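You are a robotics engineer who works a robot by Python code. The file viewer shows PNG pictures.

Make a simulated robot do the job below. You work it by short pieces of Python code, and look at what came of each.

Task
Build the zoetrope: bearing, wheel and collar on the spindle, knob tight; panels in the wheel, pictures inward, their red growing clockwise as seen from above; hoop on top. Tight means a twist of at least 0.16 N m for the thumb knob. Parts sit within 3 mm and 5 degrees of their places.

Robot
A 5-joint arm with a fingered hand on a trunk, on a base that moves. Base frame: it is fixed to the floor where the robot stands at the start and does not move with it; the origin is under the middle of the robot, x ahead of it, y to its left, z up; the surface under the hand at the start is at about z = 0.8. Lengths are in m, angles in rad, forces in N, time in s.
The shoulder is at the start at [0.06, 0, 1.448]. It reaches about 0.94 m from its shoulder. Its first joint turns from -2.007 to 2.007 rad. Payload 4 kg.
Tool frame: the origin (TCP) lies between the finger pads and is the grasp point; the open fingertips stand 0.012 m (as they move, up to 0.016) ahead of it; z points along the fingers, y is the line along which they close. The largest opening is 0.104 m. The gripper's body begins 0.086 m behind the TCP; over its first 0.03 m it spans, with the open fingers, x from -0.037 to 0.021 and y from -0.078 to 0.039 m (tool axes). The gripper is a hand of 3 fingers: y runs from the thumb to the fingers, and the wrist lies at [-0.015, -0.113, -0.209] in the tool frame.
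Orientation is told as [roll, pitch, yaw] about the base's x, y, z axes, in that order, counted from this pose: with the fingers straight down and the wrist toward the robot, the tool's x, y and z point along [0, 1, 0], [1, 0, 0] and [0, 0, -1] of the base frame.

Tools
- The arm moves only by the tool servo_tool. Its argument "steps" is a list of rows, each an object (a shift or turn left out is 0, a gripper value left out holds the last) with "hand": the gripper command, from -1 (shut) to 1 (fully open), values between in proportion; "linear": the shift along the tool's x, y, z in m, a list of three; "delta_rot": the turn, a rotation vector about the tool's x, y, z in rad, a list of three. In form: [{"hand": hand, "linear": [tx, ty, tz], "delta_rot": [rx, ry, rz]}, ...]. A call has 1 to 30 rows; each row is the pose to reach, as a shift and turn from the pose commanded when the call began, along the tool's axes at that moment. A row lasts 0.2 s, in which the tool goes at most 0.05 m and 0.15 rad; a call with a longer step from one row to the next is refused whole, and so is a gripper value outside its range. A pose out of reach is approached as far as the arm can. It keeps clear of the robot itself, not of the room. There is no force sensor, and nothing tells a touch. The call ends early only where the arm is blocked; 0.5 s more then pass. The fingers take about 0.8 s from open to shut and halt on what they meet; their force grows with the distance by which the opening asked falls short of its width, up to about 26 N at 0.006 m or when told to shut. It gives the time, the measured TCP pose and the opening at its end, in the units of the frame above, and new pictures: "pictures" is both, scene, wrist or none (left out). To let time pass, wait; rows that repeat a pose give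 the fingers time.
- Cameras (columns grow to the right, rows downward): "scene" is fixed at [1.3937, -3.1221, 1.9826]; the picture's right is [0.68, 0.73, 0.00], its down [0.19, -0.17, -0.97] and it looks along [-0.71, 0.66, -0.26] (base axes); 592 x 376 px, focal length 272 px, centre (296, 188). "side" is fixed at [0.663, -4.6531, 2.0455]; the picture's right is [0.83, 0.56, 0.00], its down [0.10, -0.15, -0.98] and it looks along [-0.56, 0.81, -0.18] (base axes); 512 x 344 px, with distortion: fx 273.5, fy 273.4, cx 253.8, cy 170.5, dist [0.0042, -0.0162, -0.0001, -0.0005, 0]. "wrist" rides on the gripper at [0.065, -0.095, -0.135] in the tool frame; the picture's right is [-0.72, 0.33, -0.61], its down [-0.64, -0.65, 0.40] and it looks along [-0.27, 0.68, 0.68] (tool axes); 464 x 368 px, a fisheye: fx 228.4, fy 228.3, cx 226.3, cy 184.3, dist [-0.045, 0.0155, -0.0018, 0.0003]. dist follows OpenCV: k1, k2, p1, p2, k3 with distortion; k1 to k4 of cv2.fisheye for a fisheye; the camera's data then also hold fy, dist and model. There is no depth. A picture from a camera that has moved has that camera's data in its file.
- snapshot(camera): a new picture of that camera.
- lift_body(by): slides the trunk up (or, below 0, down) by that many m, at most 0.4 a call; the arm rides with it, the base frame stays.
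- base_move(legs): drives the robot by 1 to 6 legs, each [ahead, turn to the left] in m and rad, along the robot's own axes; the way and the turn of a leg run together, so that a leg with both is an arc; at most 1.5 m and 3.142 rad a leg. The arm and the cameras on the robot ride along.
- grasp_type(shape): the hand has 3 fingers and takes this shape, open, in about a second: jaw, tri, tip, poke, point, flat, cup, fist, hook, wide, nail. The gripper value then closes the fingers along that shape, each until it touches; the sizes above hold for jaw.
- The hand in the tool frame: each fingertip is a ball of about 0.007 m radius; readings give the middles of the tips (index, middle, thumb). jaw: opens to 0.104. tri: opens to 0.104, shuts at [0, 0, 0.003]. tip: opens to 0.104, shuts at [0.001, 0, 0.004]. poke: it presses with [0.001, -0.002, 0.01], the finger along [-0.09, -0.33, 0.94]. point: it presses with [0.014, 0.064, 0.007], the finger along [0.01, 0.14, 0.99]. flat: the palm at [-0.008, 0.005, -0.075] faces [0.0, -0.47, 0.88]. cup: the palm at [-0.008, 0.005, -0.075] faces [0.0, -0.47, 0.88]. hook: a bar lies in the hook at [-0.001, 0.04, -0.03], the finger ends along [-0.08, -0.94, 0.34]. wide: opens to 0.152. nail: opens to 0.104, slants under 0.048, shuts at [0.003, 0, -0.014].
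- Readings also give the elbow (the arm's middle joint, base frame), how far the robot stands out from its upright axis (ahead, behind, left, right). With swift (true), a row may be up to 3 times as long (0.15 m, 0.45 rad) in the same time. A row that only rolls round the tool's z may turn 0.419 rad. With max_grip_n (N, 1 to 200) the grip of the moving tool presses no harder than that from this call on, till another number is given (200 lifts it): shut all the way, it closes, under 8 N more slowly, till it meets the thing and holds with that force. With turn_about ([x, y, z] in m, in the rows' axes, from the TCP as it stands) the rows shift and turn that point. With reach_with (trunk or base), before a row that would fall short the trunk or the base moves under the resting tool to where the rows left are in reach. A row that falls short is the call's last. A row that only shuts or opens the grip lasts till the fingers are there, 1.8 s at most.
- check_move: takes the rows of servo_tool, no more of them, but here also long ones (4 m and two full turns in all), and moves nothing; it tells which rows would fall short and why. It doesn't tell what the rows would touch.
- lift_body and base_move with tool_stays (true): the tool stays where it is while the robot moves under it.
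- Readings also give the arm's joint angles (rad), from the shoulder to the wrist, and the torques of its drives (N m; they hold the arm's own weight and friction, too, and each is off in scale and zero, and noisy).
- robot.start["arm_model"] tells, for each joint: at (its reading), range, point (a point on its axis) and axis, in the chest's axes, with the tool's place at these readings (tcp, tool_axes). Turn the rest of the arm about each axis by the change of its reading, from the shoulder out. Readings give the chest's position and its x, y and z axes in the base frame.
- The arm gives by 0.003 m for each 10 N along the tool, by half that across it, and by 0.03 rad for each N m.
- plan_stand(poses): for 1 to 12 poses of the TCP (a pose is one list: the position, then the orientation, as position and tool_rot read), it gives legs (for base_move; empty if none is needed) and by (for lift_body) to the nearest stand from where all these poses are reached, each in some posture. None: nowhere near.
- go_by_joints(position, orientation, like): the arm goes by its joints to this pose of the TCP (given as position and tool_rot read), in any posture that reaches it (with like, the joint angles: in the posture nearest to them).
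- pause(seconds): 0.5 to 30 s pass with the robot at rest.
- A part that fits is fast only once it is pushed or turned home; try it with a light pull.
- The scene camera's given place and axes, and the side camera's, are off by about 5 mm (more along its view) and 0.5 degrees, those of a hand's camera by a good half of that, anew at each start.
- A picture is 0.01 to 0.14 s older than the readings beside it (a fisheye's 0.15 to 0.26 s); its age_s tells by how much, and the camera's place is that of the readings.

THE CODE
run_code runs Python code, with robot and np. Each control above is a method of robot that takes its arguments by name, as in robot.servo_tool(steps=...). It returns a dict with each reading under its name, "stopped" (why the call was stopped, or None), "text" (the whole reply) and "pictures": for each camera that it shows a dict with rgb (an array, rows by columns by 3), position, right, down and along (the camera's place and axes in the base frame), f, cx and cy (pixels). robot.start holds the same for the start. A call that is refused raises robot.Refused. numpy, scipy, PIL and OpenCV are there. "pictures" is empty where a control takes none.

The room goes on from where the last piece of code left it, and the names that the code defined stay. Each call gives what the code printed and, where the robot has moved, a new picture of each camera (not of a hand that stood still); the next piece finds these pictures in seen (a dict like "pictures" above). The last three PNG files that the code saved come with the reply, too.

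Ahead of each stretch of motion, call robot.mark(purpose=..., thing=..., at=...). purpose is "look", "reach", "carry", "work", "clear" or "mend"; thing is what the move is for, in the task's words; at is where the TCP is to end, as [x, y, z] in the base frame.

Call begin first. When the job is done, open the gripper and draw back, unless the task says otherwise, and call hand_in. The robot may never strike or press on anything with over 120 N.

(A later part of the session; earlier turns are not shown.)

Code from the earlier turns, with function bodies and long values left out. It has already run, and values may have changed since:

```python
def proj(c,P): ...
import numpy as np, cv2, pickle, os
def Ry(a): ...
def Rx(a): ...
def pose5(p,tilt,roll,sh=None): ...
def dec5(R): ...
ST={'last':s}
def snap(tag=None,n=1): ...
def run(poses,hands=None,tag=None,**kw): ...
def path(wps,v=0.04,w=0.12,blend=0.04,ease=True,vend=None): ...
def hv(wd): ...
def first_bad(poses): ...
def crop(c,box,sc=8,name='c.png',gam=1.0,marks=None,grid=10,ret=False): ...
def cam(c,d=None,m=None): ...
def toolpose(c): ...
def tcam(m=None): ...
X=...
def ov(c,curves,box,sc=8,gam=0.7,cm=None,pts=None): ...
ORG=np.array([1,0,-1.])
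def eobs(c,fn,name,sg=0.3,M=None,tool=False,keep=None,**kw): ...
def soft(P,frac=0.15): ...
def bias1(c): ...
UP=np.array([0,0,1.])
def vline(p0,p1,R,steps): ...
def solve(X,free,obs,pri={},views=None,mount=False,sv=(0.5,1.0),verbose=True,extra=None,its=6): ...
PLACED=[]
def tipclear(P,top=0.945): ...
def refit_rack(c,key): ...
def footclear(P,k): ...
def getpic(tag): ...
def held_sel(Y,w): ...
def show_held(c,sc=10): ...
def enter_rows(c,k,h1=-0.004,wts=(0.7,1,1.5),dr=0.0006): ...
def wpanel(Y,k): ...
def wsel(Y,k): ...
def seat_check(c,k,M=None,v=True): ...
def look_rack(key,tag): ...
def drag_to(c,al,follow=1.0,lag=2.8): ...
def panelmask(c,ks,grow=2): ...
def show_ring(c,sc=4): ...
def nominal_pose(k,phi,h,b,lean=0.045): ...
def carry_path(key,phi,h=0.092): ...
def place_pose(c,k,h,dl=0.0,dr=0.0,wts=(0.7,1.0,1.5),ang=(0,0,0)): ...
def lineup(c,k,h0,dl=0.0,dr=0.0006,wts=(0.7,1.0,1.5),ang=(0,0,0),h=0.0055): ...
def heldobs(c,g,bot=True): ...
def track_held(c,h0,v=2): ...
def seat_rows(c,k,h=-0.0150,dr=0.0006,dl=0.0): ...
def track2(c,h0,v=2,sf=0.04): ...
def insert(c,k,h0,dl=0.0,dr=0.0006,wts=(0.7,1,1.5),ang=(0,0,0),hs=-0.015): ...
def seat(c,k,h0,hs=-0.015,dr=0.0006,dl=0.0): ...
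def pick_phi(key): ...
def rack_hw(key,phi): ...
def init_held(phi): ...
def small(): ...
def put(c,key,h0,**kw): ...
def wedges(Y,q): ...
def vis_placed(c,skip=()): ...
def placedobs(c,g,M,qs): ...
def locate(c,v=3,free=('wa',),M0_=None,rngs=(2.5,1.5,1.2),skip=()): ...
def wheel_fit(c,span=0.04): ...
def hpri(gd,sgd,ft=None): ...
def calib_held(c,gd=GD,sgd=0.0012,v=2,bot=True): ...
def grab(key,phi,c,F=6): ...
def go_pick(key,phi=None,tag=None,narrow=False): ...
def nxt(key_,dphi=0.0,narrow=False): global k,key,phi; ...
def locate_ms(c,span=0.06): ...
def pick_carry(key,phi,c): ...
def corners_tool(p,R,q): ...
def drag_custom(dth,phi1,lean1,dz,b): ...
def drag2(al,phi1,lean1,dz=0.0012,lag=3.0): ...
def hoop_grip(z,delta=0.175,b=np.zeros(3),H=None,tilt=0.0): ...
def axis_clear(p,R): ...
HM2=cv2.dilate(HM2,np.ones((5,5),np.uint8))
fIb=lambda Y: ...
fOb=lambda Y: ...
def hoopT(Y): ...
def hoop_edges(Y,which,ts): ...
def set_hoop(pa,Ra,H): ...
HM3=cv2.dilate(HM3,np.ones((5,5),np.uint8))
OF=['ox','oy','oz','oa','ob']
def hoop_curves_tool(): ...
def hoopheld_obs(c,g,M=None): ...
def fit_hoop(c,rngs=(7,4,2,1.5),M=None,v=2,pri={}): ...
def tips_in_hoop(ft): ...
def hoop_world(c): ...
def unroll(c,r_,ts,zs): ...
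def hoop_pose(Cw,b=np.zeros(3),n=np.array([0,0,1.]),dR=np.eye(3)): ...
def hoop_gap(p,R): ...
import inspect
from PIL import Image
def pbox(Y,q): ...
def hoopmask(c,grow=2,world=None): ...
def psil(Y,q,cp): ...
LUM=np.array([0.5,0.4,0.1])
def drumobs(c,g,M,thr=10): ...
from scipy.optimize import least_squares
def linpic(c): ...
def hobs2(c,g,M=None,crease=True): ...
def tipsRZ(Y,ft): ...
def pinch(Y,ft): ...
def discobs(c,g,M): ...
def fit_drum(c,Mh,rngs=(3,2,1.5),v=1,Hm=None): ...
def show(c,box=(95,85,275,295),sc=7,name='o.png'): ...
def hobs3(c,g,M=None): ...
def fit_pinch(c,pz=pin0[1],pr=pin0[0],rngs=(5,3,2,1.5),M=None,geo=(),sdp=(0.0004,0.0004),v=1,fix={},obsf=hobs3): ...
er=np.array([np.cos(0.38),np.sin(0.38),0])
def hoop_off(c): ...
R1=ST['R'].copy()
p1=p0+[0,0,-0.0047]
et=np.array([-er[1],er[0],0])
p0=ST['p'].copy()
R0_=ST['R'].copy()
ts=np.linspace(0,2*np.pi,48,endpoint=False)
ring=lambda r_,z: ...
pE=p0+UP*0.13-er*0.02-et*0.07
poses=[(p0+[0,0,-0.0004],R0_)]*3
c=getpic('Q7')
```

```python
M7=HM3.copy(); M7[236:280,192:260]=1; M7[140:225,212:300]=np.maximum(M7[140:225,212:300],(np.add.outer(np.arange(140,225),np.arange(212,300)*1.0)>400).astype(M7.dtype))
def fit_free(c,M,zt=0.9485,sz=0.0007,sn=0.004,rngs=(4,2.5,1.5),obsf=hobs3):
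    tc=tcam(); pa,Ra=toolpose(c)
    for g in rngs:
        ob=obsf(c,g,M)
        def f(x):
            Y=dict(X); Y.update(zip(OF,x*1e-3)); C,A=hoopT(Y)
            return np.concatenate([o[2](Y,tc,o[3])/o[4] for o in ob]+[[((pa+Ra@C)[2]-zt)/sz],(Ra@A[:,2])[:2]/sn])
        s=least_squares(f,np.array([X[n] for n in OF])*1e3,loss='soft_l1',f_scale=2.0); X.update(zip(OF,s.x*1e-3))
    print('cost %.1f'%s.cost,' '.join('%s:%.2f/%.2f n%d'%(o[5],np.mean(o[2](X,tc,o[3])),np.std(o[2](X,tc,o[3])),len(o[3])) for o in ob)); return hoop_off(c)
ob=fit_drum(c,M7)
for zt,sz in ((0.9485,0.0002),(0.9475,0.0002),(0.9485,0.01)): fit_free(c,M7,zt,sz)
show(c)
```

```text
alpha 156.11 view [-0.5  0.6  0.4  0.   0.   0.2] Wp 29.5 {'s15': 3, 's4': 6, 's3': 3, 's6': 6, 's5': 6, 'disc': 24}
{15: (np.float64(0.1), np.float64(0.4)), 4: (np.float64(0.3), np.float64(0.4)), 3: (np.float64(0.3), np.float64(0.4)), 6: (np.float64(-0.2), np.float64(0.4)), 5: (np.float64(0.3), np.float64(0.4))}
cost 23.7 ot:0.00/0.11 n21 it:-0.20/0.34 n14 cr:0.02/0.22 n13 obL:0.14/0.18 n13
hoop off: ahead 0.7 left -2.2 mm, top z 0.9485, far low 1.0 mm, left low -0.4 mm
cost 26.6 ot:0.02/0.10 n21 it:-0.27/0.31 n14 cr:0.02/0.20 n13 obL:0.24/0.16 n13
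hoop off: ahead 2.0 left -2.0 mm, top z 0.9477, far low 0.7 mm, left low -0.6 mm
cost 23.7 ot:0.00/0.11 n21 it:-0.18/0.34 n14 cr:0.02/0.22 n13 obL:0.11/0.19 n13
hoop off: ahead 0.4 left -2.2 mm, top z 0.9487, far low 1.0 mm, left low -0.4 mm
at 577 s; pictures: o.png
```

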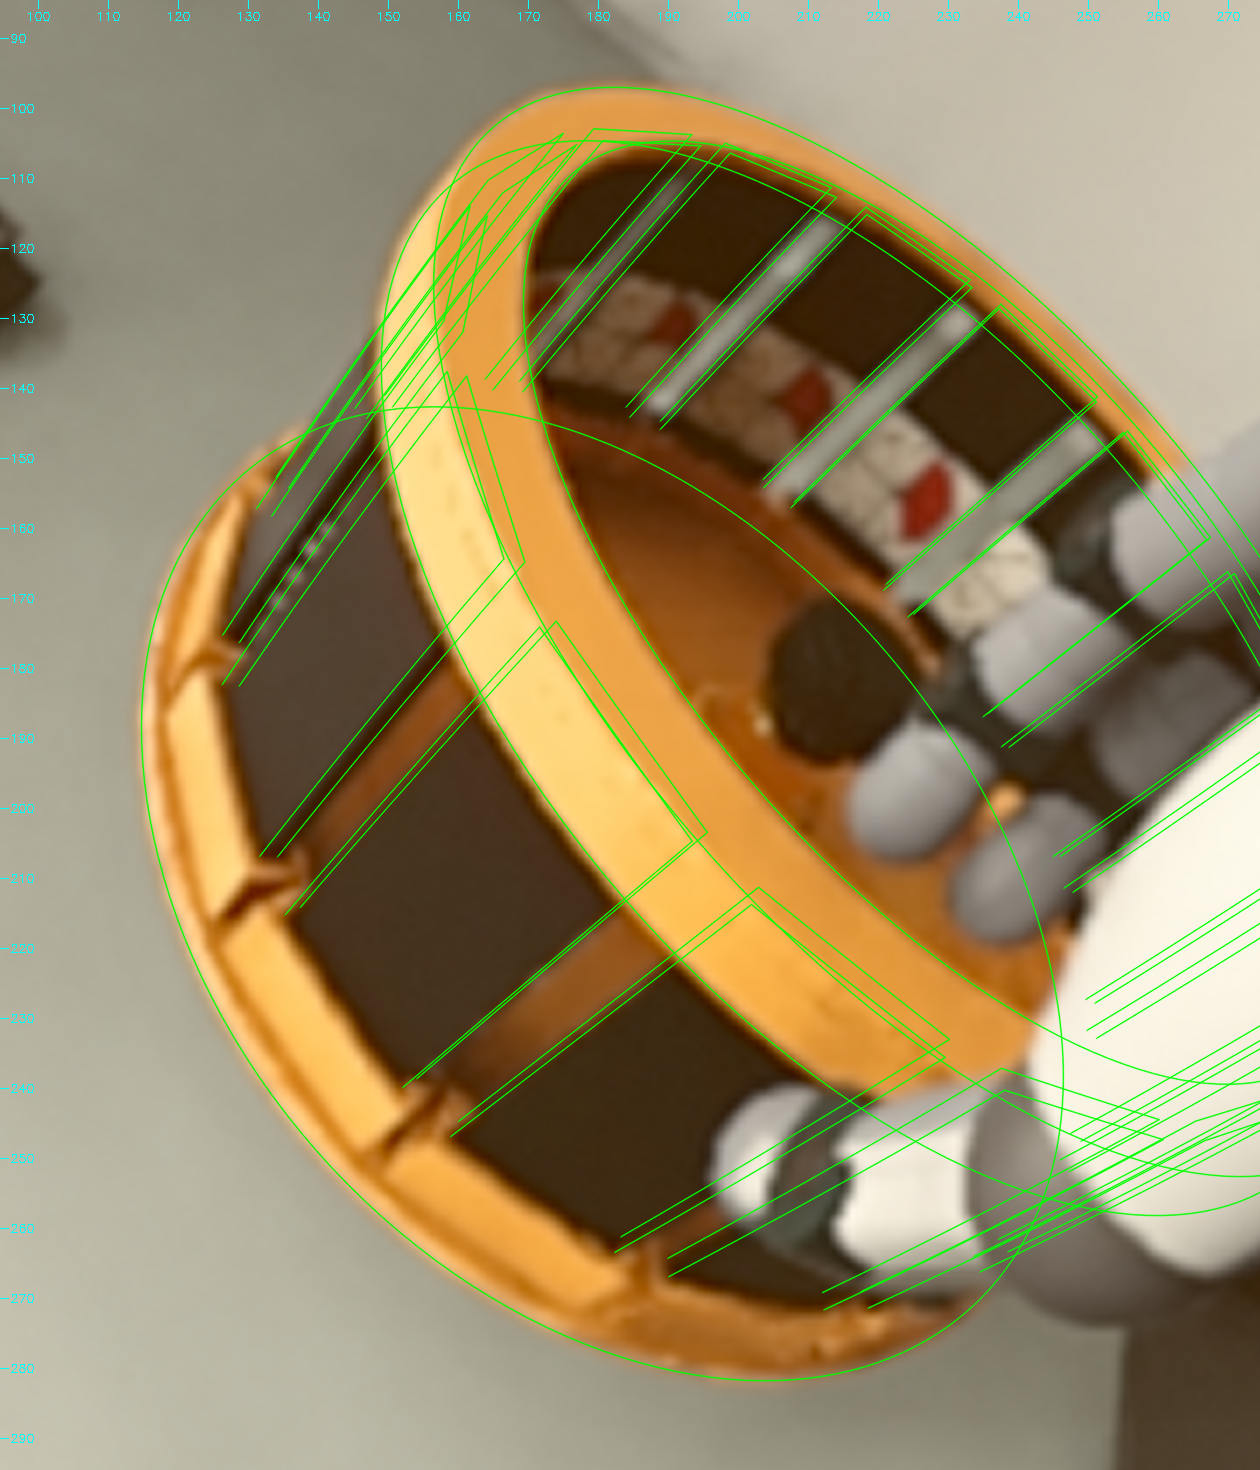

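```python
p0=ST['p'].copy(); R0_=ST['R'].copy()
def bez(u):
    P=[p0,p0+UP*0.06,p0+UP*0.11-er*0.008-et*0.02,pE]
    return (1-u)**3*P[0]+3*(1-u)**2*u*P[1]+3*(1-u)*u*u*P[2]+u**3*P[3]
us=np.cumsum([0.04,0.09,0.15,0.19,0.19,0.16,0.11,0.055,0.015,0]); 
poses=[(bez(u),pose5(bez(u),0.232-0.002*u,0.0)[0]) for u in us]
hands=[hv(0.034)]*3+[hv(0.05),hv(0.07),hv(0.09),1,1,1,1]
print(first_bad(poses),[np.round((p-p0)*1e3).tolist() for p,_ in poses])
assert first_bad(poses)[0] is None
r=run(poses,hands)
snap('Z1',5)
c=getpic('Z1'); print(c['read']['clock'],c['read']['position'],c['read']['grip_width'],c['read']['stopped'])
crop(c,(40,100,220,275),sc=8,name='raw.png',gam=0.7)
```

```text
(None, None) [[0.0, -0.0, 7.0], [0.0, -1.0, 23.0], [0.0, -5.0, 48.0], [1.0, -15.0, 76.0], [2.0, -30.0, 100.0], [4.0, -48.0, 117.0], [6.0, -62.0, 126.0], [7.0, -70.0, 129.0], [7.0, -72.0, 130.0], [7.0, -72.0, 130.0]]
579.3 [0.2213, 0.0816, 1.0784] 0.0991 None
at 579 s; pictures: scene, wrist, side, raw.png
```

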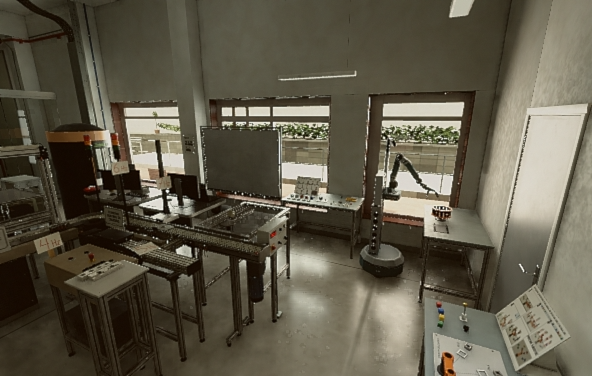

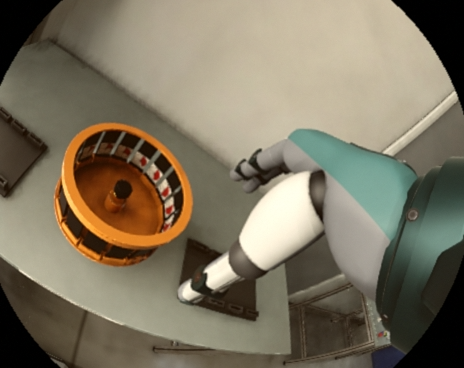

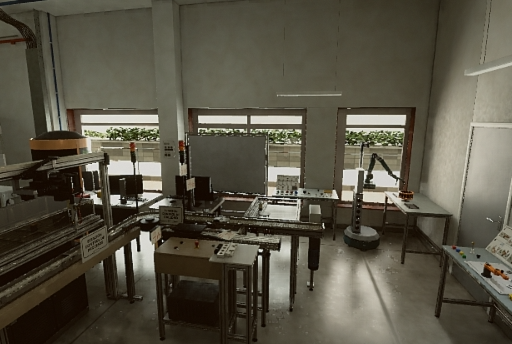

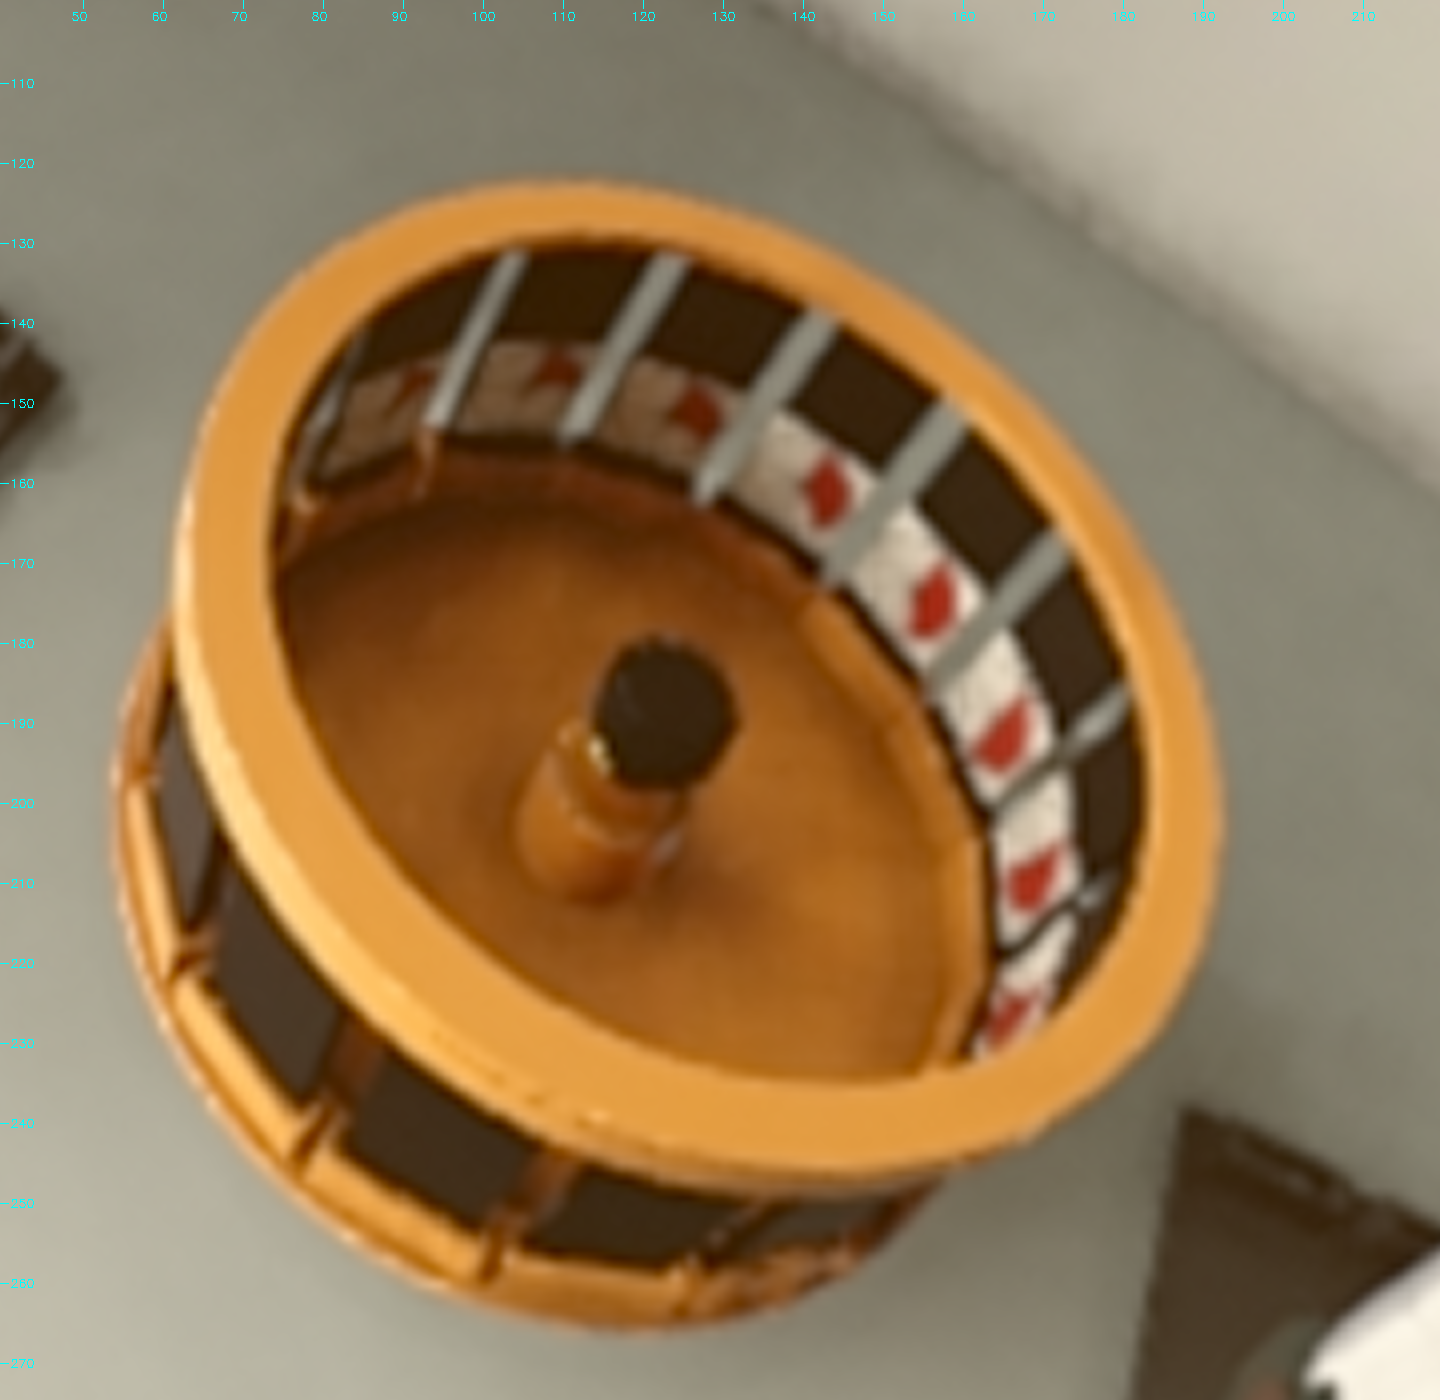

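```python
X.update(Hx=0.307,Hy=0.190,Hz=0.9485,Ha=0.0,Hb=0.0)
def whoop(Y,which,ts):
    A=Rx(Y['Ha'])@Ry(Y['Hb']); C=np.array([Y['Hx'],Y['Hy'],Y['Hz']])
    r_,dz,sg={'ot':(Y['hro'],0,-1),'it':(Y['hri'],0,1),'ob':(Y['hro'],-Y['oh'],-1),'ib':(Y['hri'],-Y['of'],1)}[which]
    e1=np.c_[np.cos(ts),np.sin(ts),0*ts]; e2=np.c_[-np.sin(ts),np.cos(ts),0*ts]
    return C+(e1*r_+[0,0,dz])@A.T,e2@A.T,(e1*sg)@A.T
def whobs(c,g,M):
    v=cam(c)['position']-[X['Hx'],X['Hy'],X['Hz']]; a0=np.arctan2(v[1],v[0]); dist=np.hypot(v[0],v[1])
    ho=np.arccos(min(1,X['hro']/dist)); hi=np.arccos(min(1,X['hri']/dist)); o=[]
    L=np.array([0.3,0.6,0.1]); lp=linpic(c)
    for w,ts_,sg,wt,pic,nm in (('ot',a0+np.linspace(ho+0.15,2*np.pi-ho-0.15,44),0.25,ORG,c,'ot'),('it',a0+np.linspace(-hi+0.05,hi-0.05,26),0.3,L,lp,'it'),('ob',a0+np.linspace(-ho+0.25,ho-0.25,22),0.35,L,lp,'ob')):
        q=eobs(pic,lambda Y,w=w,ts_=ts_:whoop(Y,w,ts_),nm,M=M,wts=wt,sign=1,rng=g,thr=8,sg=sg)
        o+=[(c,)+tuple(x[1:]) for x in q]
    return o
cZ=getpic('Z1'); c7=getpic('Q7')
fit_drum(cZ,HM2,Hm=hoopmask(cZ,2,world=whoop))
def joint(pics,rngs=(3,2,1.5),geo=()):
    pri={}
    for q in PLACED:
        for s_,m,sd in (('l',0,0.012),('t',0,0.006),('a',0,0.00025),('z',0.0004,0.0005)): pri['w%d%s'%(q,s_)]=(m,sd)
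    for g in rngs:
        ob=[]
        for c_,Mh in pics:
            M=np.maximum(Mh,hoopmask(c_,2,world=whoop)); ob+=drumobs(c_,min(g,2),M)+discobs(c_,min(g,2),M)+whobs(c_,g,Mh)
        qs=sorted({int(o[5][1:]) for o in ob if o[5][0]=='s'}); fr=['w%d%s'%(q,s_) for q in qs for s_ in 'ltaz']
        solve(X,['Hx','Hy','Hz','Ha','Hb','wa','Wp']+list(geo)+fr,ob,pri={**{n:pri[n] for n in fr},'Wp':(0.0298,0.0005)},views=[p_[0] for p_ in pics],verbose=0,its=4)
    d=np.array([X['Hx']-X['wx'],X['Hy']-X['wy'],0]); print('ahead %.1f left %.1f (%.1f) z %.4f tilt %.2f %.2f deg'%(d@er*1e3,d@et*1e3,np.linalg.norm(d)*1e3,X['Hz'],np.degrees(X['Ha']),np.degrees(X['Hb'])),[np.round(p_[0]['d'],1) for p_ in pics],{k:round(X[k]*1e3,1) for k in geo})
    print('  ',' '.join('%s:%.2f/%.2f n%d'%(o[5],np.mean(o[2](X,cam(o[0]),o[3])),np.std(o[2](X,cam(o[0]),o[3])),len(o[3])) for o in ob if o[5][0]!='s'))
    print('  ',{q:round(X['w%dl'%q]*70,1) for q in qs})
    return ob
joint([(cZ,HM2)]); joint([(c7,M7)]); ob=joint([(cZ,HM2),(c7,M7)])
ts=np.linspace(0,2*np.pi,200); curves=[whoop(X,w,ts)[0] for w in ('ot','it','ob')]
for q in PLACED: curves+=pbox(X,q)[:1]
curves.append(np.c_[X['wx']+X['Rd']*np.cos(ts),X['wy']+X['Rd']*np.sin(ts),X['wz']+0*ts])
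curves.append(np.c_[X['wx']+X['kR']*np.cos(ts),X['wy']+X['kR']*np.sin(ts),X['kz']+0*ts])
Image.fromarray(ov(cZ,curves,(45,115,200,270),sc=9)).save('o.png')
```

```text
alpha 156.17 view [-0.4  0.5  0.2  0.1  0.1  0.2] Wp 29.3 {'s9': 4, 's8': 6, 's10': 2, 's4': 5, 's3': 2, 's6': 6, 's7': 6, 's5': 6, 'disc': 24}
{9: (np.float64(0.2), np.float64(0.4)), 8: (np.float64(-0.1), np.float64(0.4)), 10: (np.float64(-0.5), np.float64(0.4)), 4: (np.float64(0.3), np.float64(0.4)), 3: (np.float64(0.2), np.float64(0.4)), 6: (np.float64(-0.1), np.float64(0.4)), 7: (np.float64(0.1), np.float64(0.4)), 5: (np.float64(0.1), np.float64(0.4))}
ahead 1.6 left -1.3 (2.1) z 0.9478 tilt 0.01 0.13 deg [array([-0.4,  0.5,  0.2,  0.1,  0.1,  0.2])] {}
   disc:-0.00/0.23 n24 ot:0.02/0.09 n44 it:-0.01/0.23 n26 ob:-0.03/0.15 n18
   {3: np.float64(0.2), 4: np.float64(0.3), 5: np.float64(0.1), 6: np.float64(-0.1), 7: np.float64(0.1), 8: np.float64(-0.0), 9: np.float64(0.2), 10: np.float64(-0.5)}
ahead 3.7 left -1.4 (4.0) z 0.9466 tilt 0.23 0.25 deg [array([-0.4,  0.7,  0.3, -0. ,  0. ,  0.2])] {}
   disc:0.01/0.25 n24 ot:0.00/0.08 n21 it:-0.04/0.14 n14 ob:0.03/0.14 n13
   {3: np.float64(0.3), 4: np.float64(0.3), 5: np.float64(0.3), 6: np.float64(-0.2), 14: np.float64(-0.1), 15: np.float64(-0.0)}
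ahead 1.8 left -1.6 (2.4) z 0.9480 tilt 0.05 0.31 deg [array([0. , 0.4, 0.2, 0.2, 0.9, 0.5]), array([-0.8,  0.6,  0.6,  0. , -0.9, -0.2])] {}
   disc:-0.10/0.23 n24 ot:0.04/0.08 n44 it:0.03/0.25 n26 ob:0.01/0.17 n18 disc:0.07/0.24 n24 ot:-0.02/0.10 n21 it:0.02/0.17 n14 ob:-0.12/0.15 n13
   {3: np.float64(0.3), 4: np.float64(0.3), 5: np.float64(0.3), 6: np.float64(-0.3), 7: np.float64(0.1), 8: np.float64(-0.0), 9: np.float64(0.2), 10: np.float64(-0.5), 15: np.float64(-0.1)}
at 579 s; pictures: o.png
```

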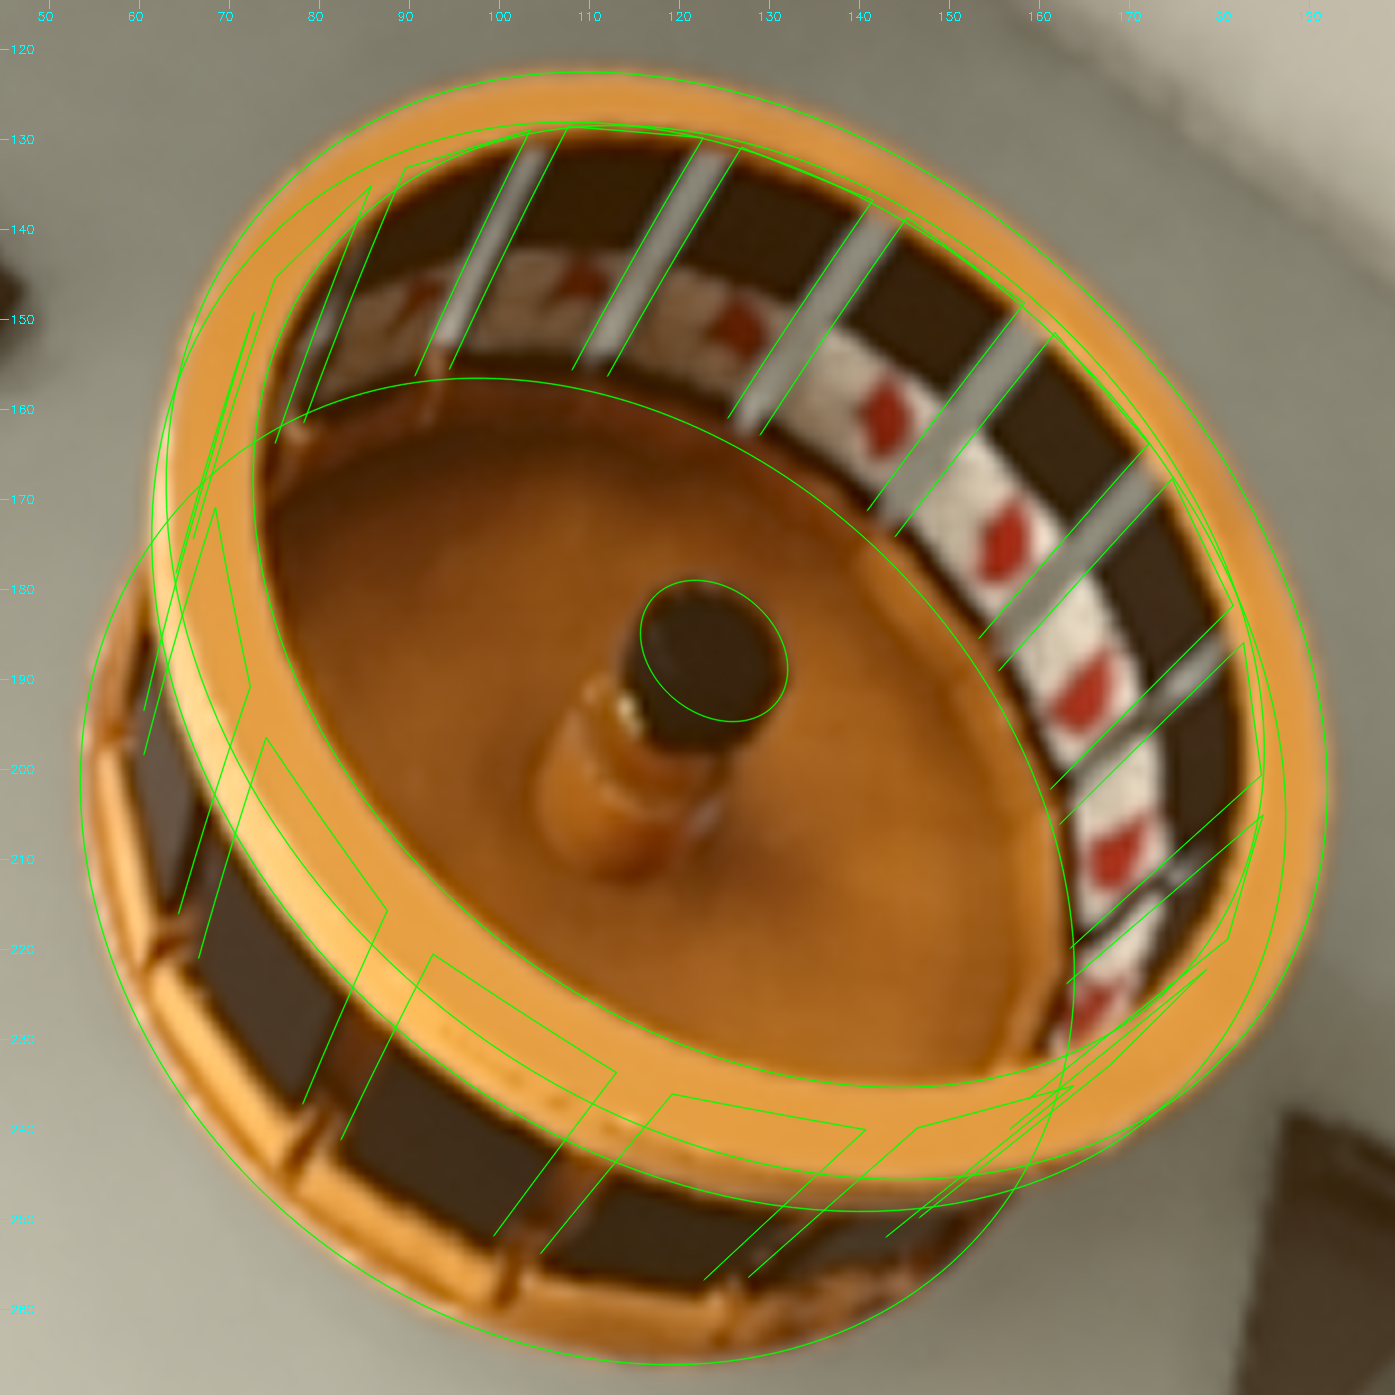

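```python
XS=dict(X)
def psil2(Y,q,cp):
    T,A=wpanel(Y,q); v=A.T@(cp-T); w=Y['Wp']/2; t=0.0015; L=[];D=[];N=[]
    far=-np.sign(v[1])*t; inner=v[1]<0
    for x in (-0.009,-0.003,0.003,0.009):
        L.append((x,far,0)); D.append((1,0,0)); N.append((0,0,-1))
    for z in ((0.005,0.011,0.017,0.023,0.029) if inner else np.arange(0.006,0.062,0.008)):
        for s in (-1,1):
            L.append((s*w,far if s*v[0]>w else -far,-z)); D.append((0,0,1)); N.append((-s,0,0))
    return T+np.array(L)@A.T,np.array(D,float)@A.T,np.array(N,float)@A.T
def drumobs2(c,g,M,thr=7):
    cm=cam(c); cp=cm['position']; o=[]
    for q in PLACED:
        T,A=wpanel(X,q); v=cp-T; cs=v@A[:,1]/np.linalg.norm(v)
        if -0.3<cs<0.12: continue
        Mq=np.maximum(M,panelmask(c,[j for j in PLACED if j!=q and np.linalg.norm(cp-wpanel(X,j)[0])<np.linalg.norm(v)-0.07],1))
        o+=eobs(c,lambda Y,q=q:psil2(Y,q,cp),'s%d'%q,M=Mq,wts=LUM,sign=-1,rng=g,thr=thr,sg=0.35)
    return o
def discobs2(c,g,M):
    cm=cam(c); v=cm['position']-[X['wx'],X['wy'],X['wz']]; a0=np.arctan2(v[1],v[0]); t_=a0+np.linspace(-1.35,1.35,28)
    def fn(Y):
        e1=np.c_[np.cos(t_),np.sin(t_),0*t_]; e2=np.c_[-np.sin(t_),np.cos(t_),0*t_]
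        return np.array([Y['wx'],Y['wy'],Y['dz']])+e1*Y['dR'],e2,-e1
    return eobs(c,fn,'disc',M=M,wts=ORG,sign=1,rng=g,thr=10,sg=0.4)
X.update(dz=X['wz'],dR=X['Rd'])
cQ1=getpic('Q1')
def joint2(pics,geo=(),gp={},use_pic=True):
    pri={}
    for q in PLACED:
        for s_,m,sd in (('l',0,0.008),('t',0,0.005),('a',0,0.00025),('z',0.0004,0.0004)): pri['w%d%s'%(q,s_)]=(m,sd)
    for g in (2,1.5):
        ob=[]
        for c_,Mh,Hm in pics:
            M=np.maximum(Mh,hoopmask(c_,1,world=whoop) if Hm is None else Hm); ob+=drumobs2(c_,g,M)+discobs2(c_,g,M)
            if use_pic: ob+=placedobs(c_,g,M,vis_placed(c_))
            if Hm is None: ob+=whobs(c_,g,Mh)
        qs=sorted({int(o[5][1:]) for o in ob if o[5][0] in 'sw'}); fr=['w%d%s'%(q,s_) for q in qs for s_ in 'ltaz']
        solve(X,['Hx','Hy','Hz','Ha','Hb','wa','Wp']+list(geo)+fr,ob,pri={**{n:pri[n] for n in fr},'Wp':(0.0298,0.0005),**{k:gp[k] for k in geo}},views=[p_[0] for p_ in pics],verbose=0,its=4)
    d=np.array([X['Hx']-X['wx'],X['Hy']-X['wy'],0]); print('ahead %.1f left %.1f (%.1f) z %.4f tilt %.2f %.2f deg'%(d@er*1e3,d@et*1e3,np.linalg.norm(d)*1e3,X['Hz'],np.degrees(X['Ha']),np.degrees(X['Hb'])),[np.round(p_[0]['d'],1).tolist() for p_ in pics],{k:round(X[k]*1e3,1) for k in geo})
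    print('   leans',{q:float(round(X['w%dl'%q]*70,1)) for q in qs})
    return ob
gp={'hro':(0.1064,0.0006),'hri':(0.0926,0.001),'oh':(0.0133,0.001),'dz':(0.8561,0.003),'dR':(0.1069,0.002),'wx':(0.3058,0.001),'wy':(0.192,0.001),'Rs':(0.0971,0.0005)}
for pics,geo in [([(cZ,HM2,None)],()),([(cZ,HM2,None)],('hro','hri','oh','dz','dR')),([(cZ,HM2,None),(c7,M7,None)],()),([(cZ,HM2,None),(c7,M7,None)],('hro','hri','oh','dz','dR','wx','wy','Rs'))]:
    X.update(XS); X.update(dz=X['wz'],dR=X['Rd']); ob=joint2(pics,geo,gp)
print({o[5]:len(o[3]) for o in ob})
```

```text
ahead 1.1 left -1.0 (1.5) z 0.9472 tilt -0.04 0.17 deg [[-0.9, 0.7, -0.3, -0.8, 0.9, 0.3]] {}
   leans {3: 0.3, 4: 0.2, 5: 0.2, 6: -0.1, 7: -0.1, 8: -0.3, 9: -0.0, 10: 0.0, 12: -0.1, 13: 0.1, 14: -0.1, 15: -0.0, 16: 0.2}
ahead 0.4 left -0.9 (1.0) z 0.9475 tilt -0.02 0.13 deg [[-1.5, 0.5, 0.1, -0.7, 0.9, 0.5]] {'hro': np.float64(106.5), 'hri': np.float64(92.5), 'oh': np.float64(12.8), 'dz': np.float64(854.9), 'dR': np.float64(107.7)}
   leans {3: 0.1, 4: 0.1, 5: 0.2, 6: -0.1, 7: -0.1, 8: -0.4, 9: -0.2, 10: -0.0, 12: -0.2, 13: 0.0, 14: -0.1, 15: -0.1, 16: 0.2}
ahead 1.4 left -1.4 (2.0) z 0.9473 tilt 0.03 0.43 deg [[-0.4, 0.8, -0.2, -0.5, 2.3, -0.6], [-0.7, 0.7, -0.2, -0.2, -0.3, 1.1]] {}
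   leans {1: -0.4, 3: 0.3, 4: 0.3, 5: 0.5, 6: -0.2, 7: -0.1, 8: -0.3, 9: -0.1, 10: -0.0, 12: -0.1, 13: 0.1, 14: 0.1, 15: -0.0, 16: 0.6}
ahead 0.3 left -1.1 (1.2) z 0.9476 tilt -0.01 0.27 deg [[-0.3, 0.2, 0.2, -0.5, 1.2, -0.7], [-0.8, 0.1, 0.2, -0.1, -0.3, 0.9]] {'hro': np.float64(106.5), 'hri': np.float64(92.4), 'oh': np.float64(12.7), 'dz': np.float64(854.6), 'dR': np.float64(107.6), 'wx': np.float64(306.9), 'wy': np.float64(191.7), 'Rs': np.float64(97.2)}
   leans {1: -0.4, 3: 0.1, 4: 0.2, 5: 0.5, 6: -0.1, 7: -0.1, 8: -0.4, 9: -0.1, 10: -0.0, 12: -0.2, 13: -0.0, 14: -0.1, 15: -0.1, 16: 0.3}
{'s9': 6, 's8': 7, 's10': 2, 's13': 5, 's12': 2, 's15': 10, 's14': 5, 's16': 7, 's4': 8, 's3': 4, 's6': 8, 's7': 8, 's5': 8, 'disc': 24, 'w10': 10, 'w3': 3, 'w9': 16, 'w4': 11, 'w8': 16, 'w5': 9, 'w7': 3, 'w6': 12, 'ot': 21, 'it': 14, 'ob': 13, 's1': 7}
at 579 s; pictures: none, as the robot has not moved
```

Request:
hand_in()

```text
Handed in.
```

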